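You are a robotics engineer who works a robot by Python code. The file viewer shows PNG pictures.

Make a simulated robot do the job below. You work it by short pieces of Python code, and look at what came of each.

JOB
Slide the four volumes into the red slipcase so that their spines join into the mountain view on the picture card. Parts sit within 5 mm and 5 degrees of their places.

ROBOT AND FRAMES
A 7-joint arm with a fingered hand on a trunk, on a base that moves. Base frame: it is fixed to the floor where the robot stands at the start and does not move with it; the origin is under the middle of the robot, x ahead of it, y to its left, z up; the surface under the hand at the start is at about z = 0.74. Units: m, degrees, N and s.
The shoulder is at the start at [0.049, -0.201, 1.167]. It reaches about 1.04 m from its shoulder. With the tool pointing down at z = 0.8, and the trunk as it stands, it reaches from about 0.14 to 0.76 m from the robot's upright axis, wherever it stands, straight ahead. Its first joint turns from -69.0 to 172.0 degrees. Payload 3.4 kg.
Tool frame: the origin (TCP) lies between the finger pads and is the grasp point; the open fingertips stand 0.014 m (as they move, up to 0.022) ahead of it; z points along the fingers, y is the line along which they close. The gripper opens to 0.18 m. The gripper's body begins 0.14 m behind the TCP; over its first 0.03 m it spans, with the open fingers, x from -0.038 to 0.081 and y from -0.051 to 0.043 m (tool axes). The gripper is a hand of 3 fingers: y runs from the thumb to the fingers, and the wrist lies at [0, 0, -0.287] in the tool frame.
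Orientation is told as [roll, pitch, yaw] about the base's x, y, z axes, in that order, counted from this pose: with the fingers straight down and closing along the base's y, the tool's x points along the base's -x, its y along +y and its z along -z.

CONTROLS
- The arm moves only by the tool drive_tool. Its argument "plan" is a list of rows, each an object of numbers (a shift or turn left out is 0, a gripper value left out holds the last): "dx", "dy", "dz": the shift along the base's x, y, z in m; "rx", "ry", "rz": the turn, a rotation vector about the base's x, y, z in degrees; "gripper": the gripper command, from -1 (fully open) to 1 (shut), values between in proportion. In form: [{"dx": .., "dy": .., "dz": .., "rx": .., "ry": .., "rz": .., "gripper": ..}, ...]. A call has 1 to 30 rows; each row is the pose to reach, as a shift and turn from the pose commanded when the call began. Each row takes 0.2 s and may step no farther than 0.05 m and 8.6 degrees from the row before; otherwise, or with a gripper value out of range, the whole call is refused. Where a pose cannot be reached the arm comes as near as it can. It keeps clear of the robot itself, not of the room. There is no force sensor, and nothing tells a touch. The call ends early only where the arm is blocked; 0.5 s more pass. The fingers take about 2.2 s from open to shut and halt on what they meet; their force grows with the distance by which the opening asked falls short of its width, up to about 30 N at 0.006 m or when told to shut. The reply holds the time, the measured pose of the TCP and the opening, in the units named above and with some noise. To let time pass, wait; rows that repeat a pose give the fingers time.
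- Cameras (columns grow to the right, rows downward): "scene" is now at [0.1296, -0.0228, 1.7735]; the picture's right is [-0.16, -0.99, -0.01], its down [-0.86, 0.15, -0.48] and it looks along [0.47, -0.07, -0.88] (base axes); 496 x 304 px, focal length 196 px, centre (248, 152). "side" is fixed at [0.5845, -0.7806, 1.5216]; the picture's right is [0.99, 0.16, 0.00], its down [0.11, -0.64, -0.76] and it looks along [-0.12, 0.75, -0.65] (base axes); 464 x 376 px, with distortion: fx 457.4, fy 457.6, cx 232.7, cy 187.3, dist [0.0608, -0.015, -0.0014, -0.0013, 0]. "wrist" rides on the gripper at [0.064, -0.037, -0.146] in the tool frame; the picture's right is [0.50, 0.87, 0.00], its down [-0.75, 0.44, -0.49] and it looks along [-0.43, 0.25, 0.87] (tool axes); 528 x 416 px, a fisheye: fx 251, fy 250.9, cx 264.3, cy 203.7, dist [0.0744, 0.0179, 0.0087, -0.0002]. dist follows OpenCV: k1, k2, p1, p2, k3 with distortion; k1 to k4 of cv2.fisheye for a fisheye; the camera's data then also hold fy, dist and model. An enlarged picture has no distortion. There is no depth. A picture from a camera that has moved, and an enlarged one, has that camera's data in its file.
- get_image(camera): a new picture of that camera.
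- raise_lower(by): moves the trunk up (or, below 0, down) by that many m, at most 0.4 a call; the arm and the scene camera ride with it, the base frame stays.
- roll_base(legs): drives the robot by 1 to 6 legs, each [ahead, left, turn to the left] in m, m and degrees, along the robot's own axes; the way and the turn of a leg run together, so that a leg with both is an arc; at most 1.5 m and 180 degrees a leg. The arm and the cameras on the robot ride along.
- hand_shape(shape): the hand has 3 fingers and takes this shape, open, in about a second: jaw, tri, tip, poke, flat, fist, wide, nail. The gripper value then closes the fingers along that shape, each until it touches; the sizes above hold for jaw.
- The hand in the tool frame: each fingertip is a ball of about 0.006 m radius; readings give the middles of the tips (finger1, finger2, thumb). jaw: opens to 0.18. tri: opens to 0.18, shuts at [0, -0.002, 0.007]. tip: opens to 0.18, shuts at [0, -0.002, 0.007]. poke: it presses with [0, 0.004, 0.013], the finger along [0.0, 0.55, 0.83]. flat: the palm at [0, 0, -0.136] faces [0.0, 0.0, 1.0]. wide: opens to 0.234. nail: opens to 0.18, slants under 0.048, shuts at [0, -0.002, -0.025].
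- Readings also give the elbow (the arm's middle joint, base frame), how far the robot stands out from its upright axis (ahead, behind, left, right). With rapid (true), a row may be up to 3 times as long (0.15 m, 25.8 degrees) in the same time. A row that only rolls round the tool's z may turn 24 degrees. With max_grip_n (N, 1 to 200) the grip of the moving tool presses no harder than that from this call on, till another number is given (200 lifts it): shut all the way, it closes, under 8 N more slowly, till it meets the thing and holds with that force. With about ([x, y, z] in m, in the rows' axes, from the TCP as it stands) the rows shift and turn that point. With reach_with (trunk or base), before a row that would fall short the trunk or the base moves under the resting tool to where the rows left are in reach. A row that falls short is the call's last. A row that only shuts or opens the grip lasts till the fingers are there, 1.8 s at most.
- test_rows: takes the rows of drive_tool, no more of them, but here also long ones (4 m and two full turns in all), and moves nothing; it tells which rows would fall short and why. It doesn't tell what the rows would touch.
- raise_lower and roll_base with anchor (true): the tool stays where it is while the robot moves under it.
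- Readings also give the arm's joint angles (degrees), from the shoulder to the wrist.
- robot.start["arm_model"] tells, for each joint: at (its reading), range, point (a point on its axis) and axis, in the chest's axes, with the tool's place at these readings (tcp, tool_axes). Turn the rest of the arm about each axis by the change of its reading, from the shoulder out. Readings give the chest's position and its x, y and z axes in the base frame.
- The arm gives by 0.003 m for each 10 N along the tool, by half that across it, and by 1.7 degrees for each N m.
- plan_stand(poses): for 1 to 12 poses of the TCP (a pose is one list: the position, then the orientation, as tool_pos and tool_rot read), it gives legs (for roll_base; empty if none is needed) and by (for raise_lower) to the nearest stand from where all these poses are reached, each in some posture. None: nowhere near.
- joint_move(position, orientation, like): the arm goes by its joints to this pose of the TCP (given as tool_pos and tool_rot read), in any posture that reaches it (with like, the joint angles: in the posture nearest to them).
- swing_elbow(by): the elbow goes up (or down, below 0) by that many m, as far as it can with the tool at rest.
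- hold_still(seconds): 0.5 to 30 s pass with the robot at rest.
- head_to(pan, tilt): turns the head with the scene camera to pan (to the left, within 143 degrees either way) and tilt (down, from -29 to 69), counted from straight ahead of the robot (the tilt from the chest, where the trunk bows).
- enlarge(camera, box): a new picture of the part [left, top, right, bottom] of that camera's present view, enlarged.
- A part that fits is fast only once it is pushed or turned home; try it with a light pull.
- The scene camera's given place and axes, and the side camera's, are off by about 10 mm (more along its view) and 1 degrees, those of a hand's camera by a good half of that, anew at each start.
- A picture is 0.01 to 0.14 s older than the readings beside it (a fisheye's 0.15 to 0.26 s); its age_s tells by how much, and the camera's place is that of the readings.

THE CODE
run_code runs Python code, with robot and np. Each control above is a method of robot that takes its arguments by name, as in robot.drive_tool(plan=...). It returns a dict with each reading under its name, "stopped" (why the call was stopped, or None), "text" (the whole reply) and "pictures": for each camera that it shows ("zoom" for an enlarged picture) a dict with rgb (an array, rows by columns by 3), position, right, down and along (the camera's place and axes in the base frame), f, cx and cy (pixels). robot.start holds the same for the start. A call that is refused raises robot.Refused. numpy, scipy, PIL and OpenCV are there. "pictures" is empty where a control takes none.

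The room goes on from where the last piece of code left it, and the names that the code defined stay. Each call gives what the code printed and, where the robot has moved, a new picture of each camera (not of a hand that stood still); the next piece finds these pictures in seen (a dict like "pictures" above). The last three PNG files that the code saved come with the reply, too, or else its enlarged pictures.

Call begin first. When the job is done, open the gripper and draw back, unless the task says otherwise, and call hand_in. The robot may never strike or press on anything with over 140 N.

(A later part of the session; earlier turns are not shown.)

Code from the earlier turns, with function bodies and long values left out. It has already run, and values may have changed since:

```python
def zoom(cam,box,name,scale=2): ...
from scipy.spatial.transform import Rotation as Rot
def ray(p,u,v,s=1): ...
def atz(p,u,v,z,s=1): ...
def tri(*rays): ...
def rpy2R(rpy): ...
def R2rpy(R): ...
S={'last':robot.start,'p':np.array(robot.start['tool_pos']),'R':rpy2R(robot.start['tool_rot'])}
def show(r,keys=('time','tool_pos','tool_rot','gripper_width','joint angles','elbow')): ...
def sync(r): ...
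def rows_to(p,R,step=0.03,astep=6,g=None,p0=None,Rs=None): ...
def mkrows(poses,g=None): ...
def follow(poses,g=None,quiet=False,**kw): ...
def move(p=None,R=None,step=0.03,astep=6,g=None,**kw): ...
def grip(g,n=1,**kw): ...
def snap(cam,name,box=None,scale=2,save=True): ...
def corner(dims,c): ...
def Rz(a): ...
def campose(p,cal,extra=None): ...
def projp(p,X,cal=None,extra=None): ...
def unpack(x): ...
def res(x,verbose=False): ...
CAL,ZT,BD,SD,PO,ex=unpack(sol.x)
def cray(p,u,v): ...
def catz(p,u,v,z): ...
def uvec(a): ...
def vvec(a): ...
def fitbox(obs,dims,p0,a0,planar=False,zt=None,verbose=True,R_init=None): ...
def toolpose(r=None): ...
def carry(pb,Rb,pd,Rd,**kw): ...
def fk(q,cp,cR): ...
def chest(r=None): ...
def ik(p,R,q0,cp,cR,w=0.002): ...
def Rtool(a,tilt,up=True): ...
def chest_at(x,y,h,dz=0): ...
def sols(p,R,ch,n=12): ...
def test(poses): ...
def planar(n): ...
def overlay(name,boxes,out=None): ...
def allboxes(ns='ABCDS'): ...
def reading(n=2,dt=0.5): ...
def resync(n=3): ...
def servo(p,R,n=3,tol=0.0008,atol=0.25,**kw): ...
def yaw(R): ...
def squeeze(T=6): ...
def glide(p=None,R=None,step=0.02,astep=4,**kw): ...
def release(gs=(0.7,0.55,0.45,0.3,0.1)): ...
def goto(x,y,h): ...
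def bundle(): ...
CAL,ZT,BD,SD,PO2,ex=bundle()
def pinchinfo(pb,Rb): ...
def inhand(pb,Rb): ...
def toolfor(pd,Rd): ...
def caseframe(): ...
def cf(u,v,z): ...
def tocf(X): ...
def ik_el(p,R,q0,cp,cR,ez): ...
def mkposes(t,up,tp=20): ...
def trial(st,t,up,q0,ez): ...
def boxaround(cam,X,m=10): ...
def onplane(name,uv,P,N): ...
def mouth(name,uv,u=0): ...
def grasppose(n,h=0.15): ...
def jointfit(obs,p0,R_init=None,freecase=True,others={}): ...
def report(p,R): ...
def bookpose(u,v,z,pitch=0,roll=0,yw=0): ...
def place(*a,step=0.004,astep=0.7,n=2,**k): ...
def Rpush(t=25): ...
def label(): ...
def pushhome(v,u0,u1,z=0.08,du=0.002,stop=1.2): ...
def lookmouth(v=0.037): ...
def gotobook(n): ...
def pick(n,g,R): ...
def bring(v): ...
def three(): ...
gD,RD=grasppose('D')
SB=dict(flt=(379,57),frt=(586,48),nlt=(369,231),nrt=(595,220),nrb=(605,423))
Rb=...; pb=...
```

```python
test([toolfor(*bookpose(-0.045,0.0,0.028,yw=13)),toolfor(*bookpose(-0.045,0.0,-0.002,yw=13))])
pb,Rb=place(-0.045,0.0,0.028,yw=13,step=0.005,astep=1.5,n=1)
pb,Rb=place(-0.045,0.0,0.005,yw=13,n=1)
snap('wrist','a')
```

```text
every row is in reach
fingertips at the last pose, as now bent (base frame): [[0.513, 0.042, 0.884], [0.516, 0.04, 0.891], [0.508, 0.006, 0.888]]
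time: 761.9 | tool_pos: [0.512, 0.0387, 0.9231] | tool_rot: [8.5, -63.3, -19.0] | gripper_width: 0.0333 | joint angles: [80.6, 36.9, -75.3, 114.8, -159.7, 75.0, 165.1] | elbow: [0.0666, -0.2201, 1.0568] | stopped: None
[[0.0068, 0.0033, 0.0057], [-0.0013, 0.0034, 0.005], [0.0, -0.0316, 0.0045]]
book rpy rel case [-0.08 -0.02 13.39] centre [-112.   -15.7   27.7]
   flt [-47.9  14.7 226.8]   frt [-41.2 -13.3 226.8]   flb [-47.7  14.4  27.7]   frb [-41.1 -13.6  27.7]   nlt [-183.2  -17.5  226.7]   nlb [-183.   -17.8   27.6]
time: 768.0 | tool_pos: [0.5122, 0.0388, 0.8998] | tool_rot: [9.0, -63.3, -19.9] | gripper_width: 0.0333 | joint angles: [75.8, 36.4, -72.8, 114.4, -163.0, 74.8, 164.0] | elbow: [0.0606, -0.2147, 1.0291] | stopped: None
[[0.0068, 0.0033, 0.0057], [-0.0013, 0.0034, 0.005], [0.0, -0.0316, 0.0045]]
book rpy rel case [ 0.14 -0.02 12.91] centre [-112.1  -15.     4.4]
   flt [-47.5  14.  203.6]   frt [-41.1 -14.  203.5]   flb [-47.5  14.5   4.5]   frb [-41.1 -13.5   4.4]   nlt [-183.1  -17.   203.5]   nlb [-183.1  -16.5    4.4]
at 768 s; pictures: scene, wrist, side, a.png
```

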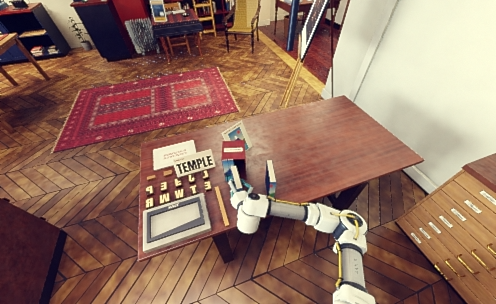

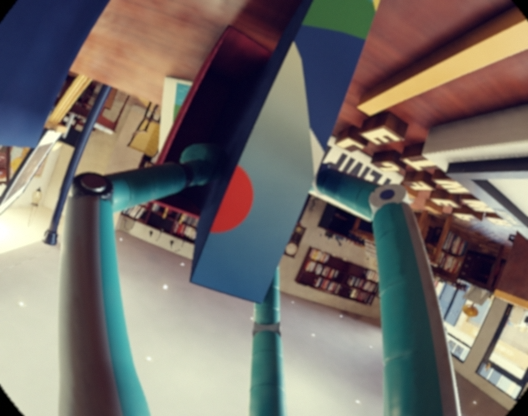

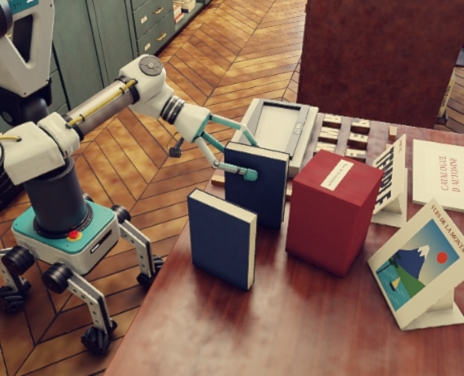

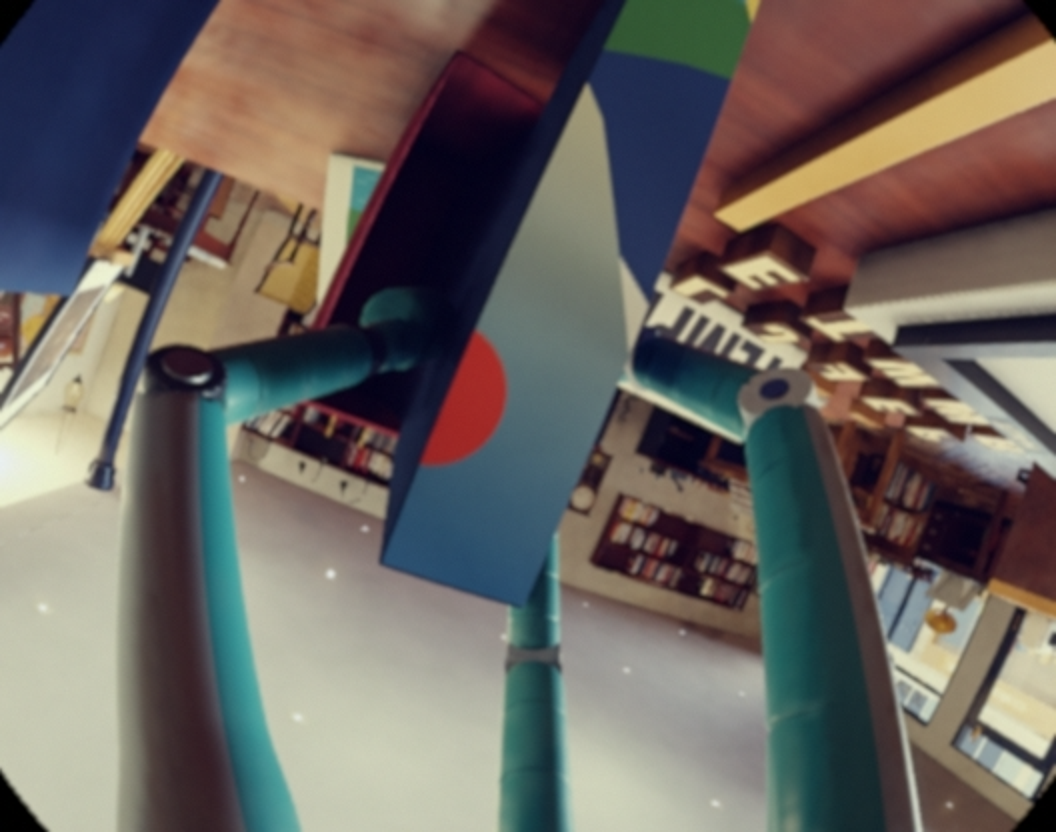

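```python
r=move(S['p']+[0,0,-0.006],step=0.0015)
release((0.7,0.55,0.45,0.3,0.1))
snap('wrist','a')
aD=PO['S'][2]+13
p1_=S['p']-0.11*uvec(aD)+[0,0,0.03];p2_=p1_+[0.02,0,0.17]
test([(p1_,S['R']),(p2_,S['R'])])
```

```text
time: 769.3 | tool_pos: [0.5107, 0.0378, 0.8945] | tool_rot: [8.9, -63.3, -19.9] | gripper_width: 0.0333 | joint angles: [75.1, 36.4, -72.9, 114.4, -163.7, 74.5, 164.1] | elbow: [0.0615, -0.2156, 1.0254] | stopped: None
grip 0.0334 [[0.0068, 0.0033, 0.0057], [-0.0013, 0.0034, 0.005], [0.0, -0.0316, 0.0045]] None
grip 0.0395 [[0.0103, 0.0052, 0.0045], [-0.004, 0.0053, 0.0051], [0.0, -0.0363, 0.0056]] None
grip 0.0561 [[0.0267, 0.0158, 0.0075], [-0.0266, 0.0166, 0.0069], [-0.0002, -0.0374, 0.007]] None
grip 0.0637 [[0.033, 0.0184, 0.0078], [-0.0337, 0.0187, 0.0072], [0.0002, -0.039, 0.0068]] None
grip 0.0806 [[0.0399, 0.0235, 0.0072], [-0.0397, 0.0228, 0.0077], [0.0, -0.0473, 0.0071]] None
every row is in reach
fingertips at the last pose, as now bent (base frame): [[0.419, 0.087, 1.057], [0.452, 0.075, 1.129], [0.421, 0.013, 1.089]]
at 774 s; pictures: scene, wrist, side, a.png
```

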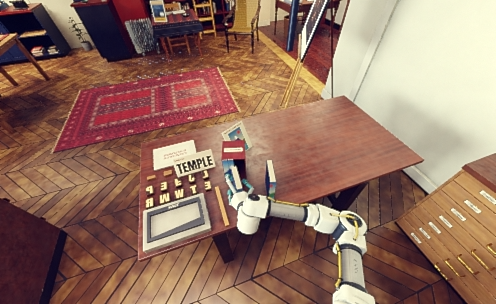

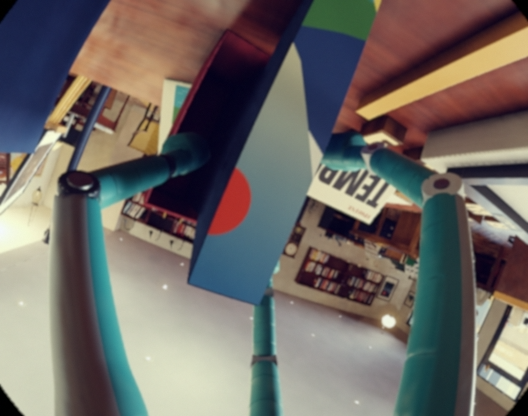

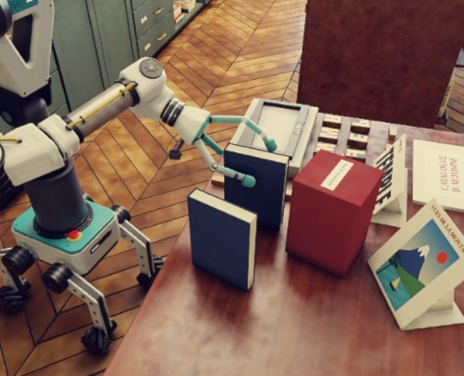

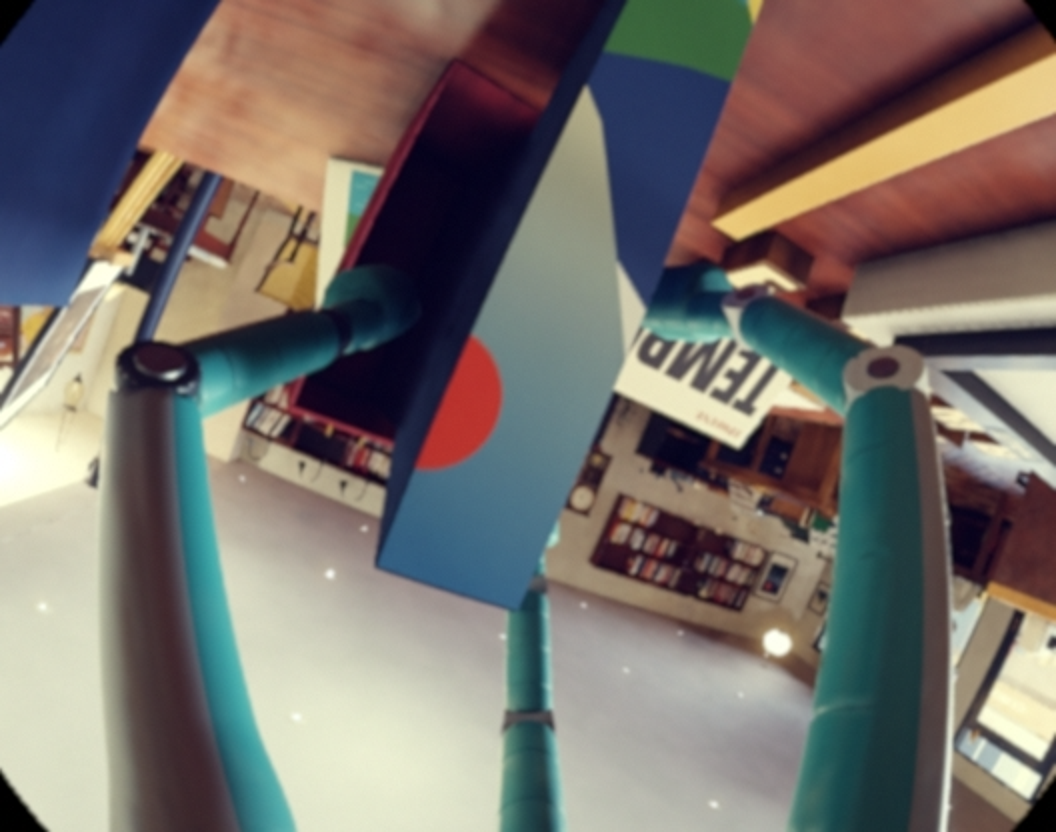

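```python
r=glide(p1_,step=0.012);r=glide(p2_,step=0.025)
pj=np.array([0.44,-0.42,1.14]);Rj=Rtool(-8,25,False)
test([(pj,Rj)])
r=glide(pj,Rj,step=0.03)
ch=chest();qn=np.array(S['last']['joint angles'])
q,e=ik(pj,Rj,np.array([110,80,-108,105,55,-28,-45.]),*ch);print(q,e)
for t in np.linspace(0,1,7):
    p_,R_,pts=fk(qn+(q-qn)*t,*ch);print(p_.round(2),pts[3].round(2))
```

```text
time: 776.8 | tool_pos: [0.4051, 0.0614, 0.9258] | tool_rot: [8.6, -63.2, -19.7] | gripper_width: 0.0806 | joint angles: [74.5, 40.3, -71.1, 134.1, -162.9, 90.0, 167.9] | elbow: [0.037, -0.233, 1.0298] | stopped: None
time: 779.8 | tool_pos: [0.4251, 0.0593, 1.0958] | tool_rot: [8.6, -63.2, -19.6] | gripper_width: 0.081 | joint angles: [90.8, 35.9, -58.6, 126.9, -141.1, 97.1, 159.6] | elbow: [0.0821, -0.2244, 1.1236] | stopped: None
every row is in reach
fingertips at the last pose, as now bent (base frame): [[0.434, -0.397, 1.101], [0.467, -0.401, 1.174], [0.44, -0.468, 1.137]]
time: 785.4 | tool_pos: [0.4413, -0.4199, 1.1403] | tool_rot: [0.6, -65.3, -8.5] | gripper_width: 0.081 | joint angles: [80.7, 71.2, -48.5, 76.2, -91.8, 48.8, 79.5] | elbow: [-0.1361, -0.3144, 1.1164] | stopped: None
[ 119.3683   76.577  -101.5484   98.1536   77.0615  -36.2848  -68.7914] 0.0012218494871840664
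[ 0.44 -0.41  1.15] [-0.14 -0.32  1.12]
[ 0.46 -0.32  1.26] [-0.14 -0.32  1.13]
[ 0.45 -0.31  1.36] [-0.14 -0.32  1.14]
[ 0.44 -0.35  1.41] [-0.15 -0.32  1.16]
[ 0.45 -0.41  1.38] [-0.15 -0.32  1.16]
[ 0.46 -0.45  1.28] [-0.16 -0.32  1.17]
[ 0.44 -0.42  1.14] [-0.17 -0.32  1.18]
at 785 s; pictures: scene, wrist, side
```

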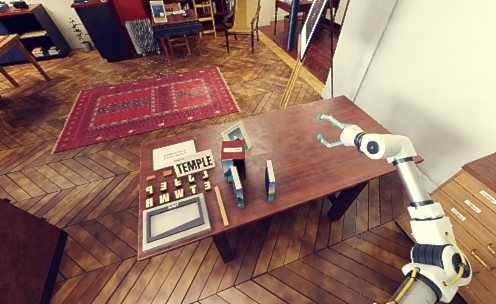

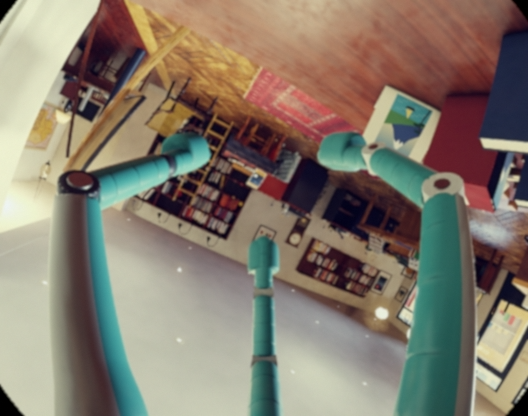

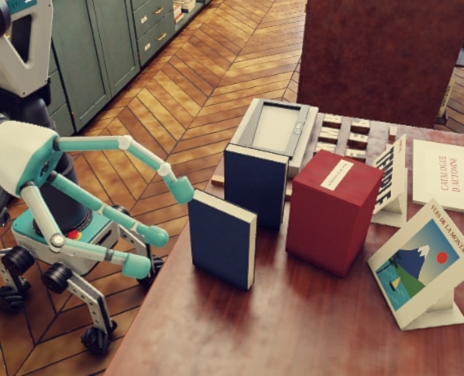

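```python
pj=np.array([0.42,-0.43,1.0]);Rj=Rtool(-10,25,False)
r=glide(pj,Rj,step=0.03)
ch=chest();qn=np.array(S['last']['joint angles'])
q,e=ik(pj,Rj,np.array([110,80,-112,100,55,-20,-50.]),*ch);print(q,e)
for t in np.linspace(0,1,7):
    p_,R_,pts=fk(qn+(q-qn)*t,*ch);print(p_.round(2),pts[3].round(2))
try:
    r=robot.joint_move(position=pj.tolist(),orientation=R2rpy(Rj).tolist(),like=q.tolist());show(r)
    robot.hold_still(seconds=1.5);resync()
except robot.Refused as ex: print('refused',ex)
snap('scene','b',[205,135,285,220]);snap('side','c',[180,125,385,305])
```

```text
time: 788.2 | tool_pos: [0.4214, -0.4294, 1.0008] | tool_rot: [0.1, -65.1, -10.1] | gripper_width: 0.081 | joint angles: [62.8, 77.4, -51.3, 81.8, -87.9, 29.1, 78.8] | elbow: [-0.1871, -0.3148, 1.0958] | stopped: None
[ 108.7101   81.1419 -111.7767  101.286    51.306   -18.8585  -47.682 ] 0.0002756332637761412
[ 0.42 -0.42  1.01] [-0.18 -0.32  1.1 ]
[ 0.45 -0.37  1.07] [-0.18 -0.32  1.11]
[ 0.45 -0.35  1.12] [-0.18 -0.32  1.12]
[ 0.46 -0.36  1.15] [-0.18 -0.32  1.12]
[ 0.46 -0.4   1.14] [-0.19 -0.32  1.13]
[ 0.45 -0.43  1.08] [-0.19 -0.32  1.14]
[ 0.42 -0.43  1.  ] [-0.2  -0.32  1.15]
time: 792.0 | tool_pos: [0.42, -0.4301, 0.9999] | tool_rot: [0.3, -65.0, -10.4] | gripper_width: 0.081 | joint angles: [138.1, 77.6, -147.3, 100.9, 38.6, -12.5, -29.7] | elbow: [-0.1936, -0.3131, 1.1802] | stopped: None
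at 795 s; pictures: scene, wrist, side, b.png, c.png
```

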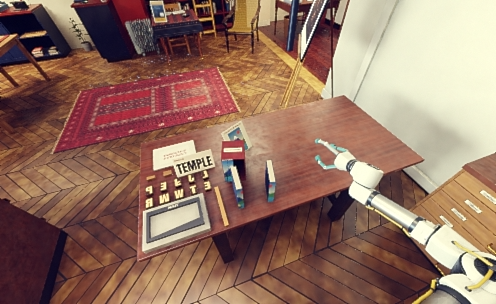

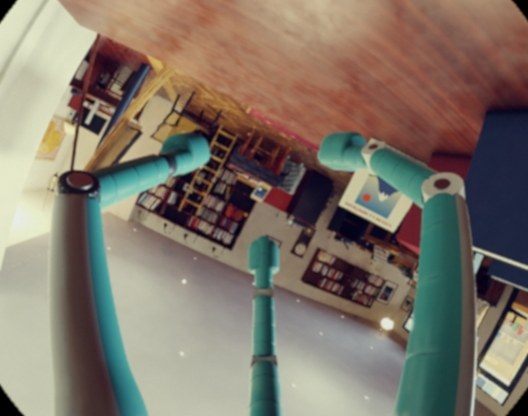

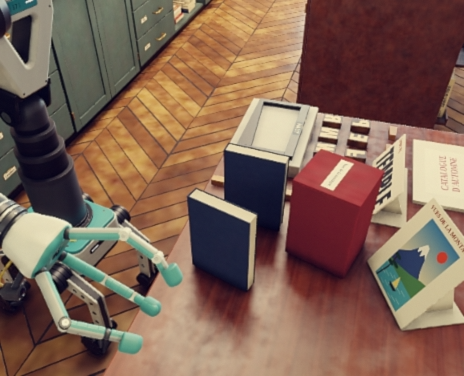

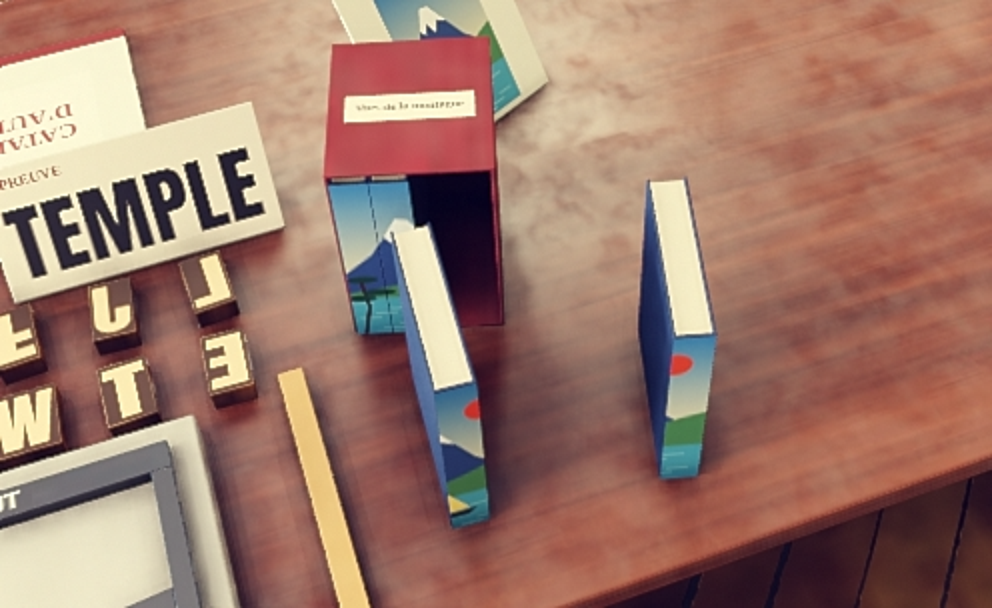

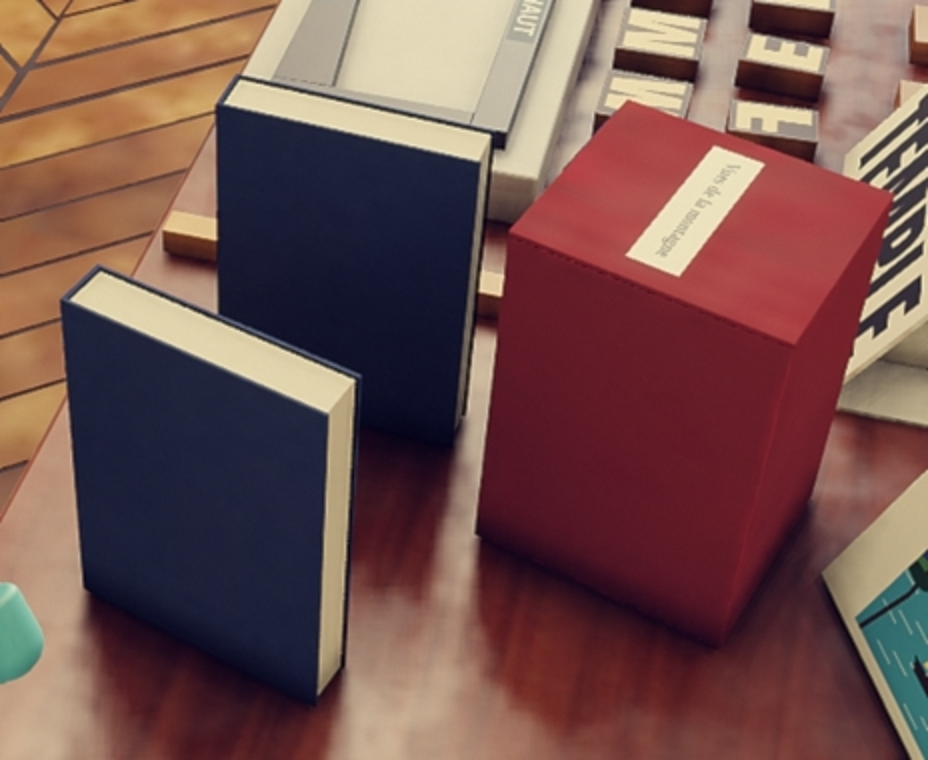

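```python
pb,Rb=fitbox({'b':dict(flt=(391,232),frt=(429,223),nlt=(433,393),nrt=(476,383),nlb=(451,528),nrb=(490,519)),'c':dict(nrt=(215,103),nlt=(239,74),flt=(493,133),frt=(480,163),frb=(453,444))},BD,cf(-0.11,-0.015,0),-11,planar=True)
PO['D']=np.array([pb[0],pb[1],yaw(Rb)]);gD,RD=grasppose('D');u=uvec(PO['D'][2])
r=grip(0.2)
way=[(np.array([0.42,-0.28,1.06]),Rtool(-10,25,False)),(gD-0.10*u+[0,0,0.16],RD),(gD-0.115*u+[0,0,0.06],RD),(gD-0.115*u,RD),(gD,RD)]
test(way)
for w in way[:3]: glide(*w,step=0.03)
servo(*way[3],step=0.02)
snap('wrist','a');overlay('a',allboxes('DBS'))
```

```text
pos(bottom centre) [0.5114 0.0243 0.7409] rpy [  0.     0.   -12.03] rms 1.36 max 2.9
grip 0.0713 [[0.0357, 0.0207, 0.0079], [-0.0372, 0.0211, 0.0074], [-0.0003, -0.0437, 0.0085]] None
every row is in reach
fingertips at the last pose, as now bent (base frame): [[0.505, 0.056, 0.857], [0.534, 0.05, 0.924], [0.506, -0.01, 0.89]]
time: 798.8 | tool_pos: [0.419, -0.2799, 1.0593] | tool_rot: [0.1, -65.0, -9.9] | gripper_width: 0.0713 | joint angles: [139.1, 77.8, -138.2, 122.4, 32.4, -35.1, -19.0] | elbow: [-0.1945, -0.3123, 1.1897] | stopped: None
time: 802.8 | tool_pos: [0.4086, 0.0549, 1.0518] | tool_rot: [0.7, -64.9, -12.4] | gripper_width: 0.0713 | joint angles: [123.2, 38.2, -120.0, 143.1, 26.6, -83.4, 23.2] | elbow: [0.0451, -0.2249, 1.2619] | stopped: None
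time: 805.2 | tool_pos: [0.3937, 0.0586, 0.9537] | tool_rot: [0.7, -64.9, -12.4] | gripper_width: 0.0713 | joint angles: [106.9, 37.1, -124.7, 141.8, 8.5, -89.4, 25.9] | elbow: [0.0704, -0.2287, 1.1748] | stopped: None
time: 811.8 | tool_pos: [0.3966, 0.0599, 0.8915] | tool_rot: [-0.5, -65.2, -11.7] | gripper_width: 0.0713 | joint angles: [94.2, 37.1, -123.4, 136.4, -2.0, -90.2, 23.4] | elbow: [0.0691, -0.2299, 1.1014] | stopped: None
at 812 s; pictures: scene, wrist, side, a.png
```

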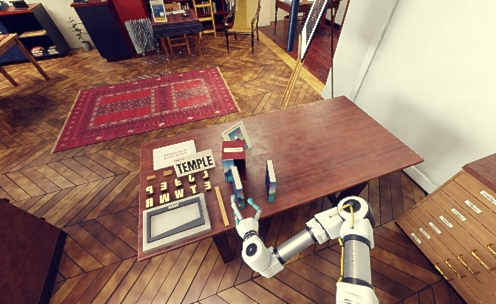

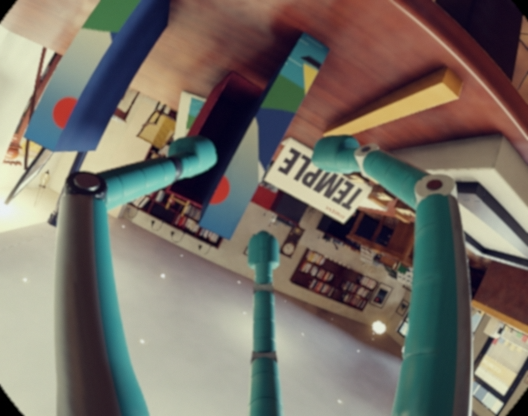

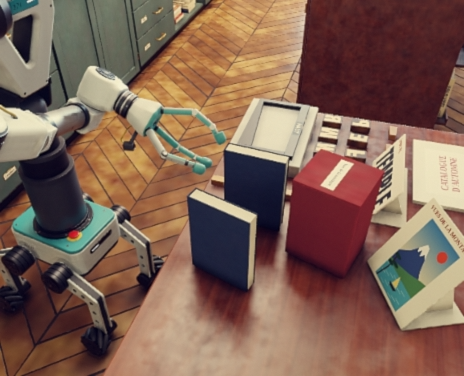

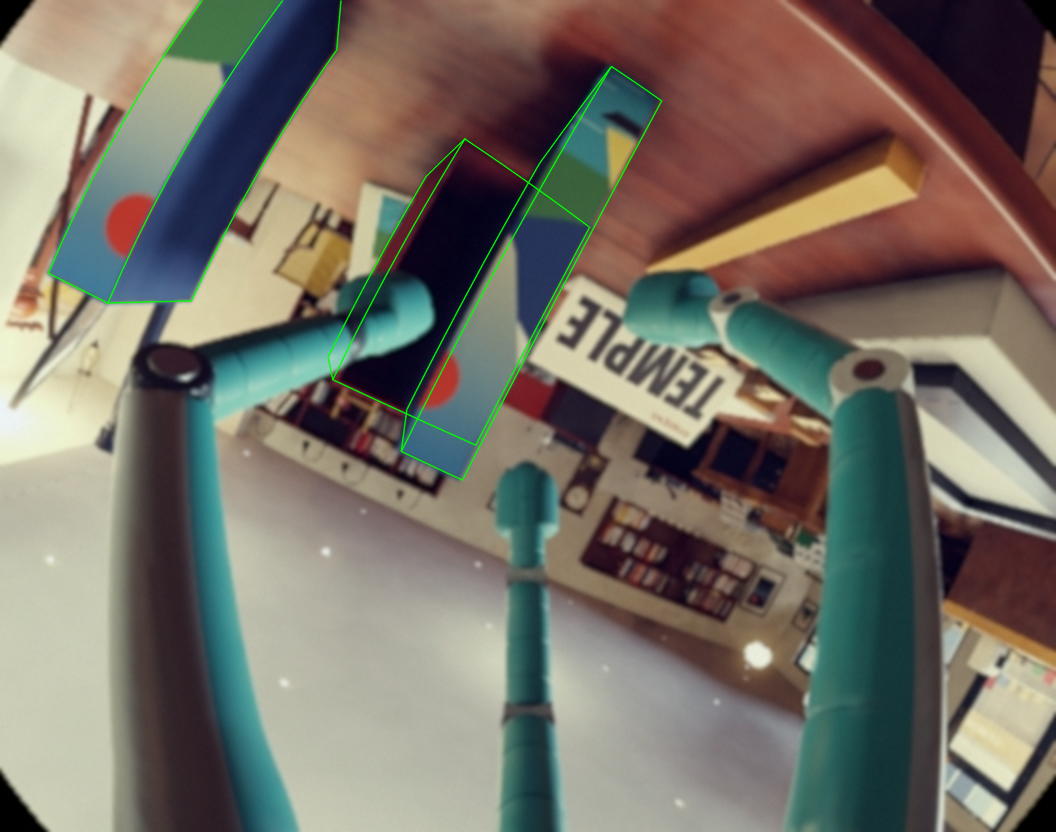

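```python
pick('D',gD,RD)
def square(v):
    r=glide(cf(-0.12,v+0.012,0.18),Rtool(PO['S'][2],25,False),step=0.006,astep=1.5)
    for i in range(3):
        r=robot.hold_still(seconds=3);print(r['fingertips'])
    resync()
    snap('wrist','a');snap('scene','b',[205,135,265,200]);snap('side','c',[205,125,380,285])
square(-0.012)
```

```text
time: 815.9 | tool_pos: [0.5096, 0.0352, 0.8938] | tool_rot: [-0.5, -65.2, -11.6] | gripper_width: 0.0713 | joint angles: [96.5, 34.3, -118.7, 118.8, 4.5, -74.2, 20.2] | elbow: [0.0888, -0.2163, 1.1158] | stopped: None
time: 819.7 | tool_pos: [0.5078, 0.0351, 0.8933] | tool_rot: [0.2, -64.6, -11.9] | gripper_width: 0.0713 | joint angles: [97.5, 34.3, -119.5, 119.2, 5.4, -73.7, 20.8] | elbow: [0.0895, -0.2125, 1.1226] | stopped: None
grip 0.0514 [[0.0307, 0.0165, 0.0082], [-0.0309, 0.0169, 0.0079], [0.0002, -0.0332, 0.0088]] None
grip 0.0317 [[0.003, 0.0069, 0.0041], [-0.0035, 0.0068, 0.0053], [-0.0002, -0.0293, 0.0062]] None
0.0327 [[0.003, 0.0041, 0.004], [-0.0046, 0.0046, 0.0057], [0.0001, -0.0308, 0.0064]]
0.0332 [[0.0026, 0.0041, 0.0041], [-0.0049, 0.0039, 0.0047], [0.0001, -0.0319, 0.0054]]
0.0328 [[0.0026, 0.0041, 0.0041], [-0.0049, 0.0039, 0.0047], [0.0001, -0.0319, 0.0054]]
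time: 830.8 | tool_pos: [0.5086, 0.034, 0.9084] | tool_rot: [-0.4, -64.7, -12.0] | gripper_width: 0.0328 | joint angles: [98.7, 34.4, -118.4, 120.3, 7.3, -74.9, 19.7] | elbow: [0.0879, -0.2195, 1.1291] | stopped: None
[[0.0039, 0.004, 0.005], [-0.0028, 0.0045, 0.005], [0.0004, -0.0332, 0.0057]]
time: 834.8 | tool_pos: [0.5085, 0.0341, 0.9082] | tool_rot: [-0.3, -64.7, -12.0] | gripper_width: 0.0328 | joint angles: [98.7, 34.4, -118.4, 120.3, 7.3, -74.9, 19.7] | elbow: [0.0879, -0.2195, 1.1291] | stopped: None
[[0.0039, 0.004, 0.005], [-0.0038, 0.0045, 0.0045], [0.0004, -0.0332, 0.0057]]
time: 837.9 | tool_pos: [0.5099, 0.04, 0.9201] | tool_rot: [0.0, -64.7, -24.5] | gripper_width: 0.0329 | joint angles: [97.5, 26.0, -114.1, 117.6, 15.7, -90.6, 23.7] | elbow: [0.1266, -0.1748, 1.1269] | stopped: None
[[0.0039, 0.004, 0.005], [-0.0038, 0.0045, 0.0045], [0.0004, -0.0332, 0.0057]]
[[0.0043, 0.0032, 0.0054], [-0.0038, 0.0045, 0.0045], [0.0004, -0.0332, 0.0057]]
[[0.0043, 0.0032, 0.0054], [-0.0038, 0.0045, 0.0045], [0.0004, -0.0332, 0.0057]]
at 848 s; pictures: scene, wrist, side, a.png, b.png, c.png
```

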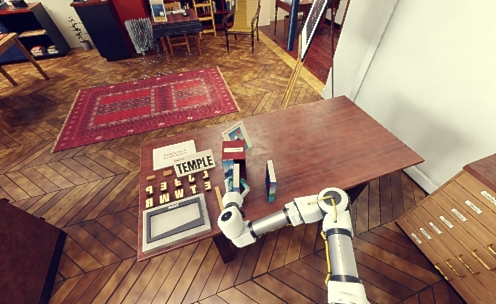

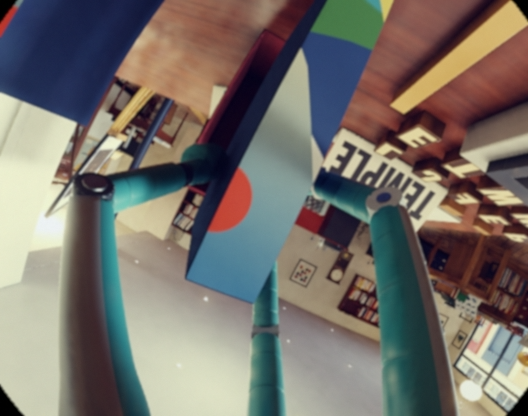

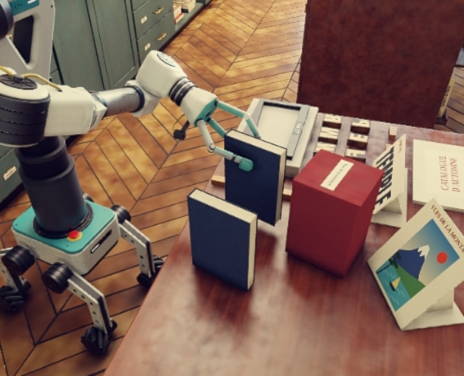

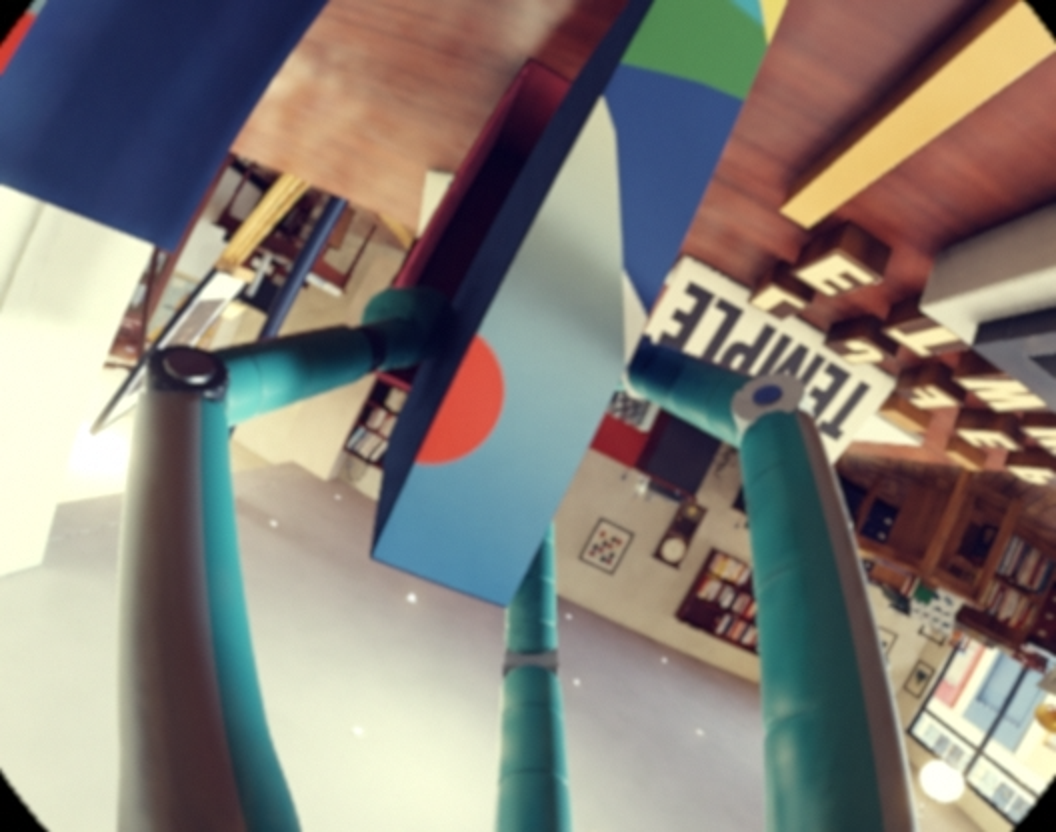

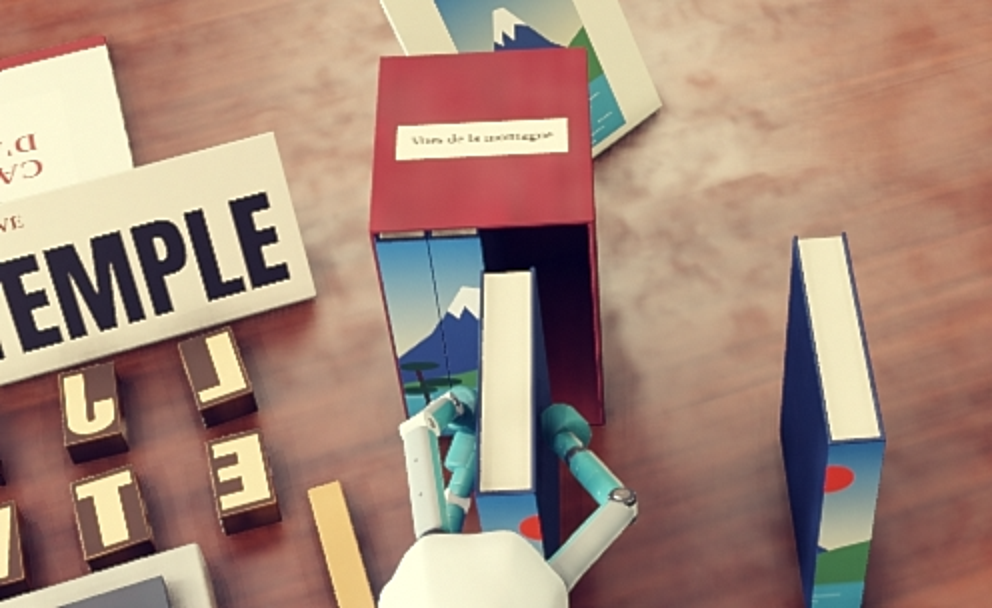

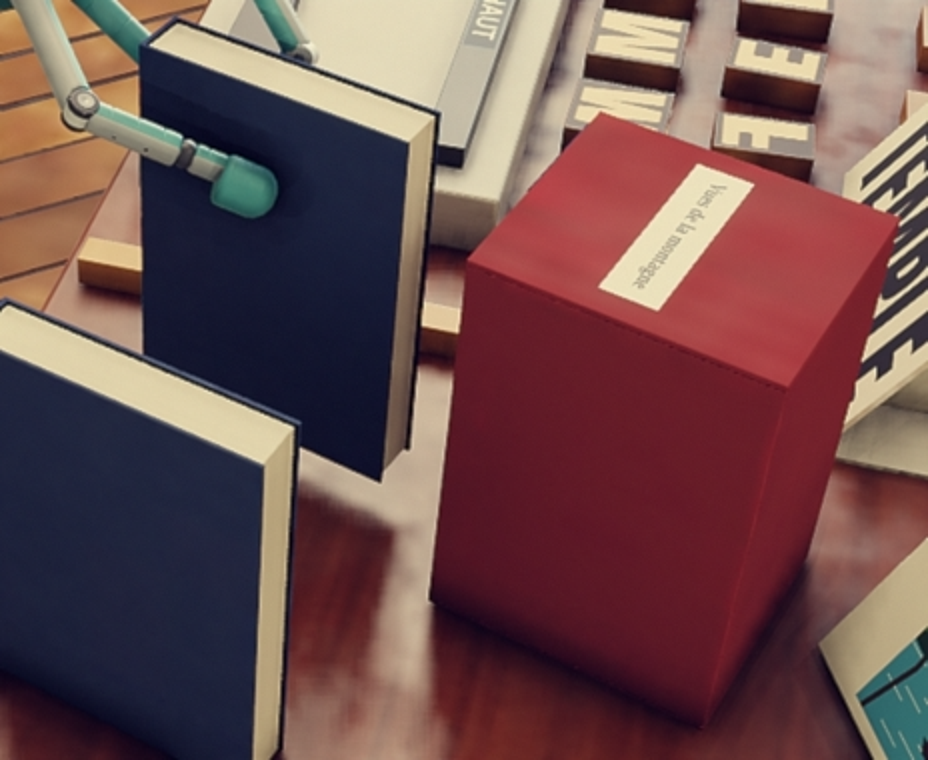

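```python
SB=dict(flt=(379,57),frt=(587,48),nlt=(369,231),nrt=(596,221),nrb=(605,424))
pb,Rb=jointfit({'b':{'X':dict(flt=(481,271),frt=(535,266),nlt=(477,494),nrt=(536,492)),'S':SB},
'c':{'X':dict(nrt=(139,44),nlt=(176,16),flt=(439,113),frt=(408,142),frb=(381,482),flb=(410,449)),'S':dict(nlt=(601,111),nrt=(467,259),frt=(789,388),flt=(898,215),nrb=(430,600),frb=(704,727))},
'a':{'X':dict(nrt=(371,556),nlt=(505,607)),'S':dict(nrb=(529,57))}},cf(-0.11,-0.02,0.03))
pinchinfo(pb,Rb);inhand(pb,Rb)
pb,Rb=place(-0.016,-0.0165,0.025,-2,n=1)
pb,Rb=place(-0.011,-0.0165,0.008,-2)
three()
```

```text
b rms 0.98 []
  c rms 1.08 [('Sfrt', array([-1.1, -2.8]))]
  a rms 0.65 []
case [  0.6825  -0.0377 -24.5141]
book rpy rel case [-1.03 -0.88 -0.8 ] centre [-114.8  -18.5   27.1]
   flt [-48.   -1.4 226.9]   frt [-48.5 -30.2 227.4]   flb [-45.   -5.1  27.9]   frb [-45.4 -33.8  28.4]   nlt [-187.1    0.5  224.8]   nlb [-184.1   -3.1   25.7]
tips in book frame (rel. centre) [[-0.0005  0.018   0.0468]
 [ 0.0023  0.0192  0.0545]
 [ 0.0021 -0.0184  0.0495]]
lowest 0.02573135494965506
time: 854.6 | tool_pos: [0.5335, 0.0272, 0.9152] | tool_rot: [1.9, -65.8, -25.5] | gripper_width: 0.0329 | joint angles: [97.3, 26.7, -115.0, 113.6, 13.3, -85.4, 23.7] | elbow: [0.1257, -0.176, 1.1233] | stopped: None
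[[0.0043, 0.0032, 0.0054], [-0.0045, 0.0032, 0.0051], [0.0004, -0.0332, 0.0057]]
book rpy rel case [-0.19 -1.98 -0.1 ] centre [-84.8 -18.1  22.2]
   flt [-22.1  -3.2 223.5]   frt [-22.2 -31.9 223.6]   flb [-15.2  -3.8  24.5]   frb [-15.3 -32.6  24.6]   nlt [-161.1   -2.9  218.7]   nlb [-154.2   -3.6   19.7]
time: 863.1 | tool_pos: [0.5384, 0.0265, 0.8994] | tool_rot: [3.6, -65.7, -26.3] | gripper_width: 0.0329 | joint angles: [95.6, 26.7, -116.1, 111.6, 11.2, -83.1, 24.9] | elbow: [0.1226, -0.1781, 1.1156] | stopped: None
[[0.0043, 0.0032, 0.0054], [-0.0045, 0.0032, 0.0051], [0.0004, -0.0332, 0.0057]]
book rpy rel case [ 0.51 -1.9   0.62] centre [-80.1 -14.8   6. ]
   flt [-17.4  -1.5 207.4]   frt [-17.1 -30.2 207.2]   flb [-10.8   0.4   8.4]   frb [-10.5 -28.4   8.2]   nlt [-156.4   -3.   202.8]   nlb [-149.8   -1.1    3.8]
at 863 s; pictures: scene, wrist, side, a.png, b.png, c.png
```

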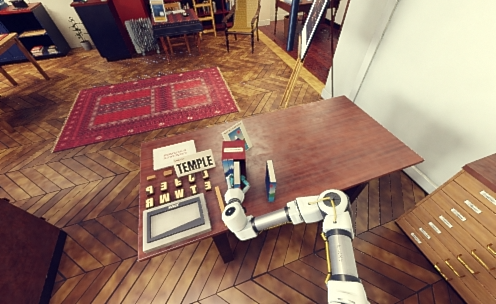

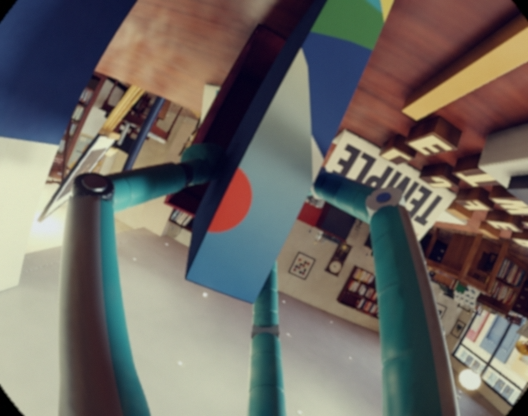

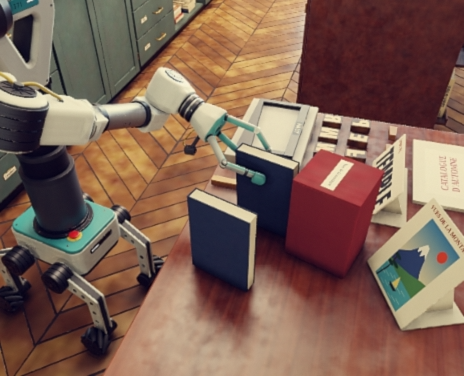

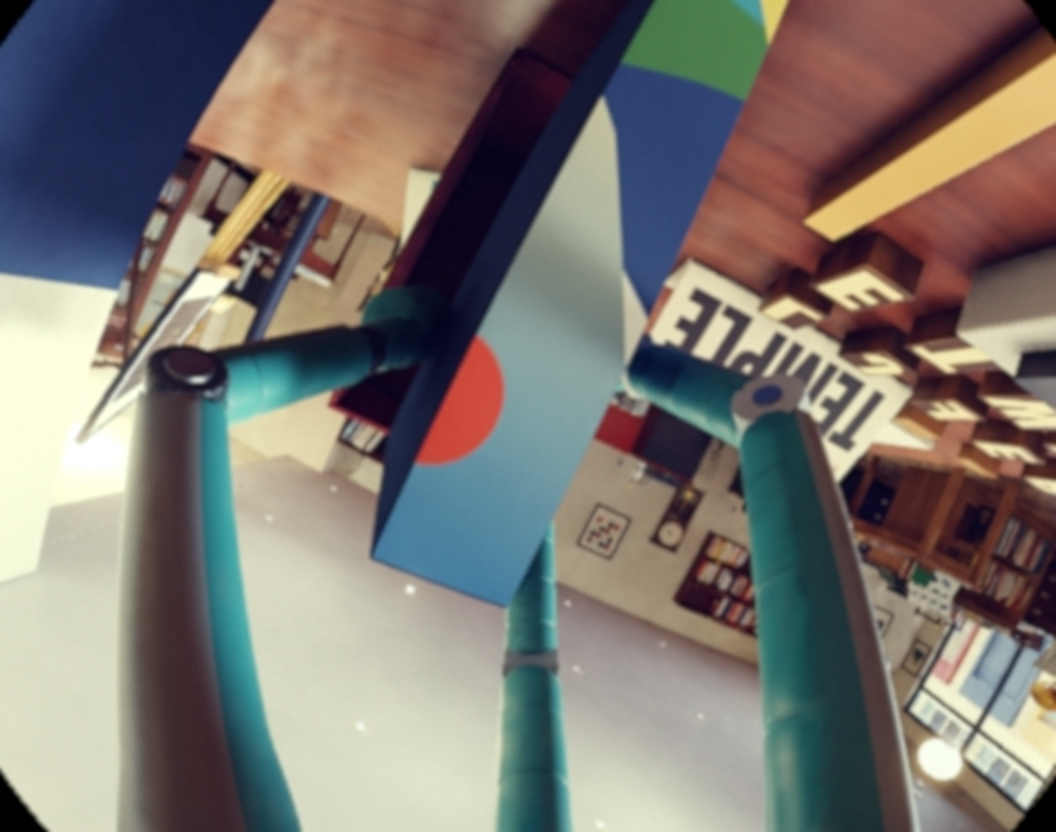

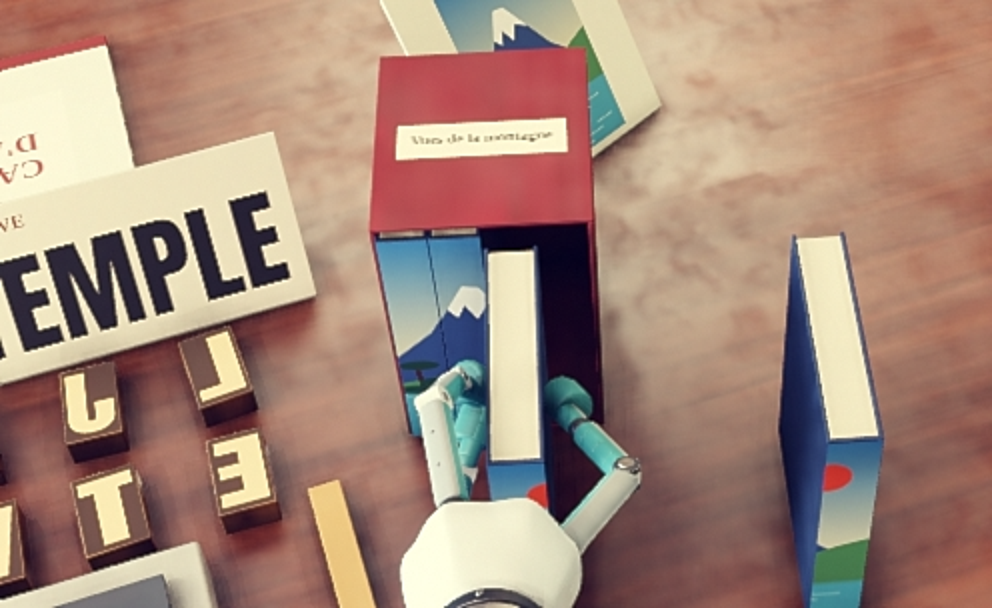

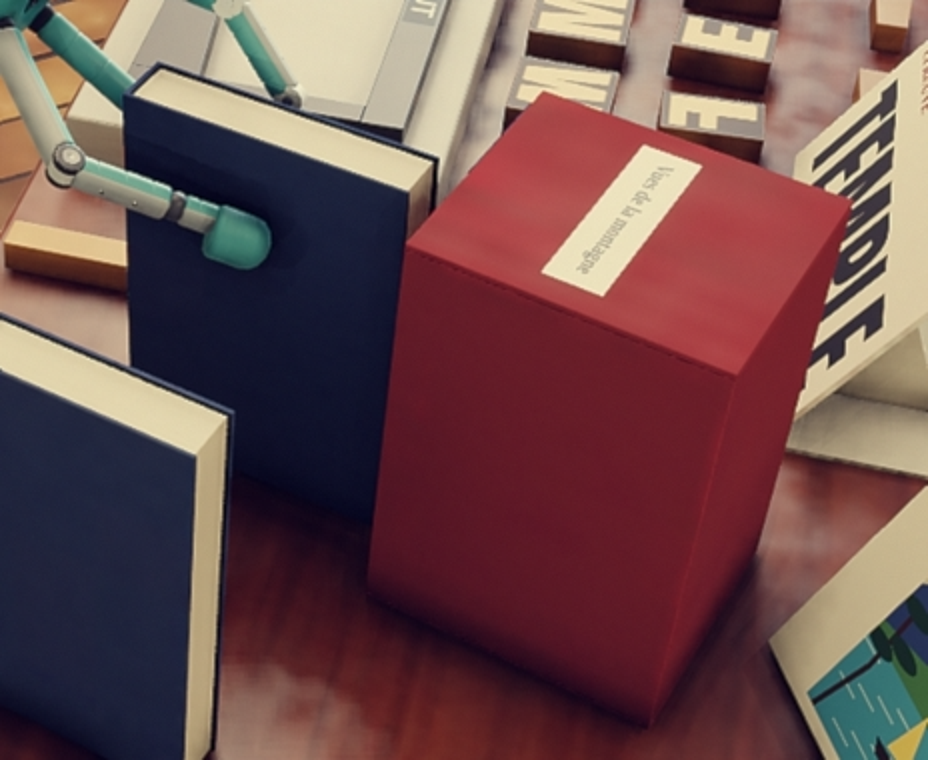

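```python
def nudge(u,v,z,pitch,gain=1.0,step=0.002,**k):
    "one move from the present reading toward the wanted book pose"
    mp,mR=reading(4);S['p'],S['R']=mp,mR
    p,R=toolfor(*bookpose(u,v,z,pitch,**k))
    R=Rot.from_rotvec(Rot.from_matrix(R@mR.T).as_rotvec()*gain).as_matrix()@mR
    glide(mp+(p-mp)*gain,R,step=step,astep=0.4,quiet=True)
    mp,mR=reading(4);pb,Rb=mp+mR@S['hp'],mR@S['hR'];print(S['last']['fingertips']);report(pb,Rb);return pb,Rb
pb,Rb=nudge(-0.007,-0.0165,0.0075,-2)
pb,Rb=nudge(0.003,-0.0165,0.007,-2)
```

```text
[[0.0043, 0.0032, 0.0054], [-0.0045, 0.0032, 0.0051], [0.0004, -0.0332, 0.0057]]
book rpy rel case [-0.11 -1.98 -0.32] centre [-77.9 -16.    4.1]
   flt [-15.2  -1.6 205.5]   frt [-15.3 -30.4 205.5]   flb [-8.3 -2.1  6.5]   frb [ -8.5 -30.8   6.6]   nlt [-154.2   -0.8  200.7]   nlb [-147.3   -1.3    1.7]
[[0.0043, 0.0032, 0.0054], [-0.0045, 0.0032, 0.0051], [0.0004, -0.0332, 0.0057]]
book rpy rel case [ 0.   -2.28  0.04] centre [-66.  -16.4   6. ]
   flt [ -4.5  -2.  207.7]   frt [ -4.5 -30.8 207.7]   flb [ 3.5 -2.   8.7]   frb [  3.5 -30.7   8.7]   nlt [-143.4   -2.1  202.1]   nlb [-135.5   -2.1    3.2]
at 874 s; pictures: scene, wrist, side
```

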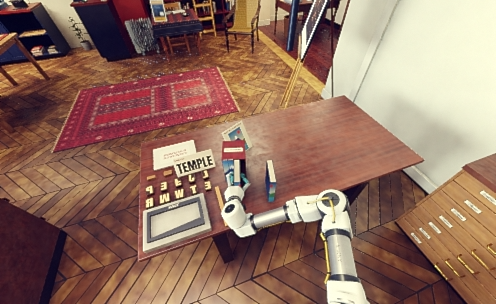

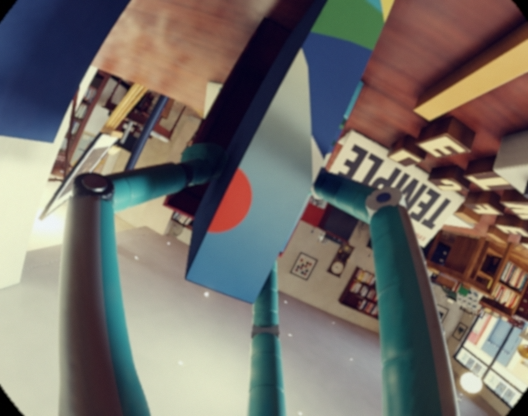

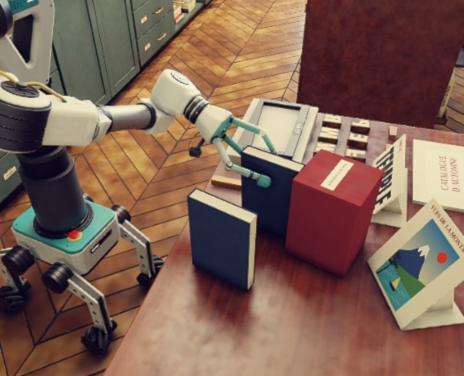

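```python
pb,Rb=nudge(0.002,-0.016,0.0036,-1.2,step=0.001)
if tocf(pb+Rb@corner(BD,'flt'))[2]>0.2035: pb,Rb=nudge(0.002,-0.016,0.0034,-1.2,step=0.001)
pb,Rb=nudge(0.010,-0.0155,0.0034,-0.5,step=0.0015)
three()
```

```text
[[0.003, 0.0043, 0.0053], [-0.0032, 0.0048, 0.0052], [-0.0003, -0.0303, 0.0058]]
book rpy rel case [-0.03 -1.08  0.13] centre [-67.2 -17.7   2.4]
   flt [ -1.5  -3.1 202.8]   frt [ -1.4 -31.8 202.8]   flb [ 2.3 -3.2  3.7]   frb [  2.4 -31.9   3.7]   nlt [-140.5   -3.4  200.1]   nlb [-136.8   -3.5    1.1]
[[0.003, 0.0043, 0.0053], [-0.0032, 0.0048, 0.0052], [-0.0003, -0.0311, 0.0049]]
book rpy rel case [ 0.02 -0.88  0.02] centre [-59.3 -14.2   3.3]
   flt [  7.2   0.2 203.5]   frt [  7.2 -28.6 203.5]   flb [10.2  0.2  4.4]   frb [ 10.2 -28.5   4.4]   nlt [-131.9    0.1  201.3]   nlb [-128.8    0.2    2.2]
at 886 s; pictures: scene, wrist, side, a.png, b.png, c.png
```

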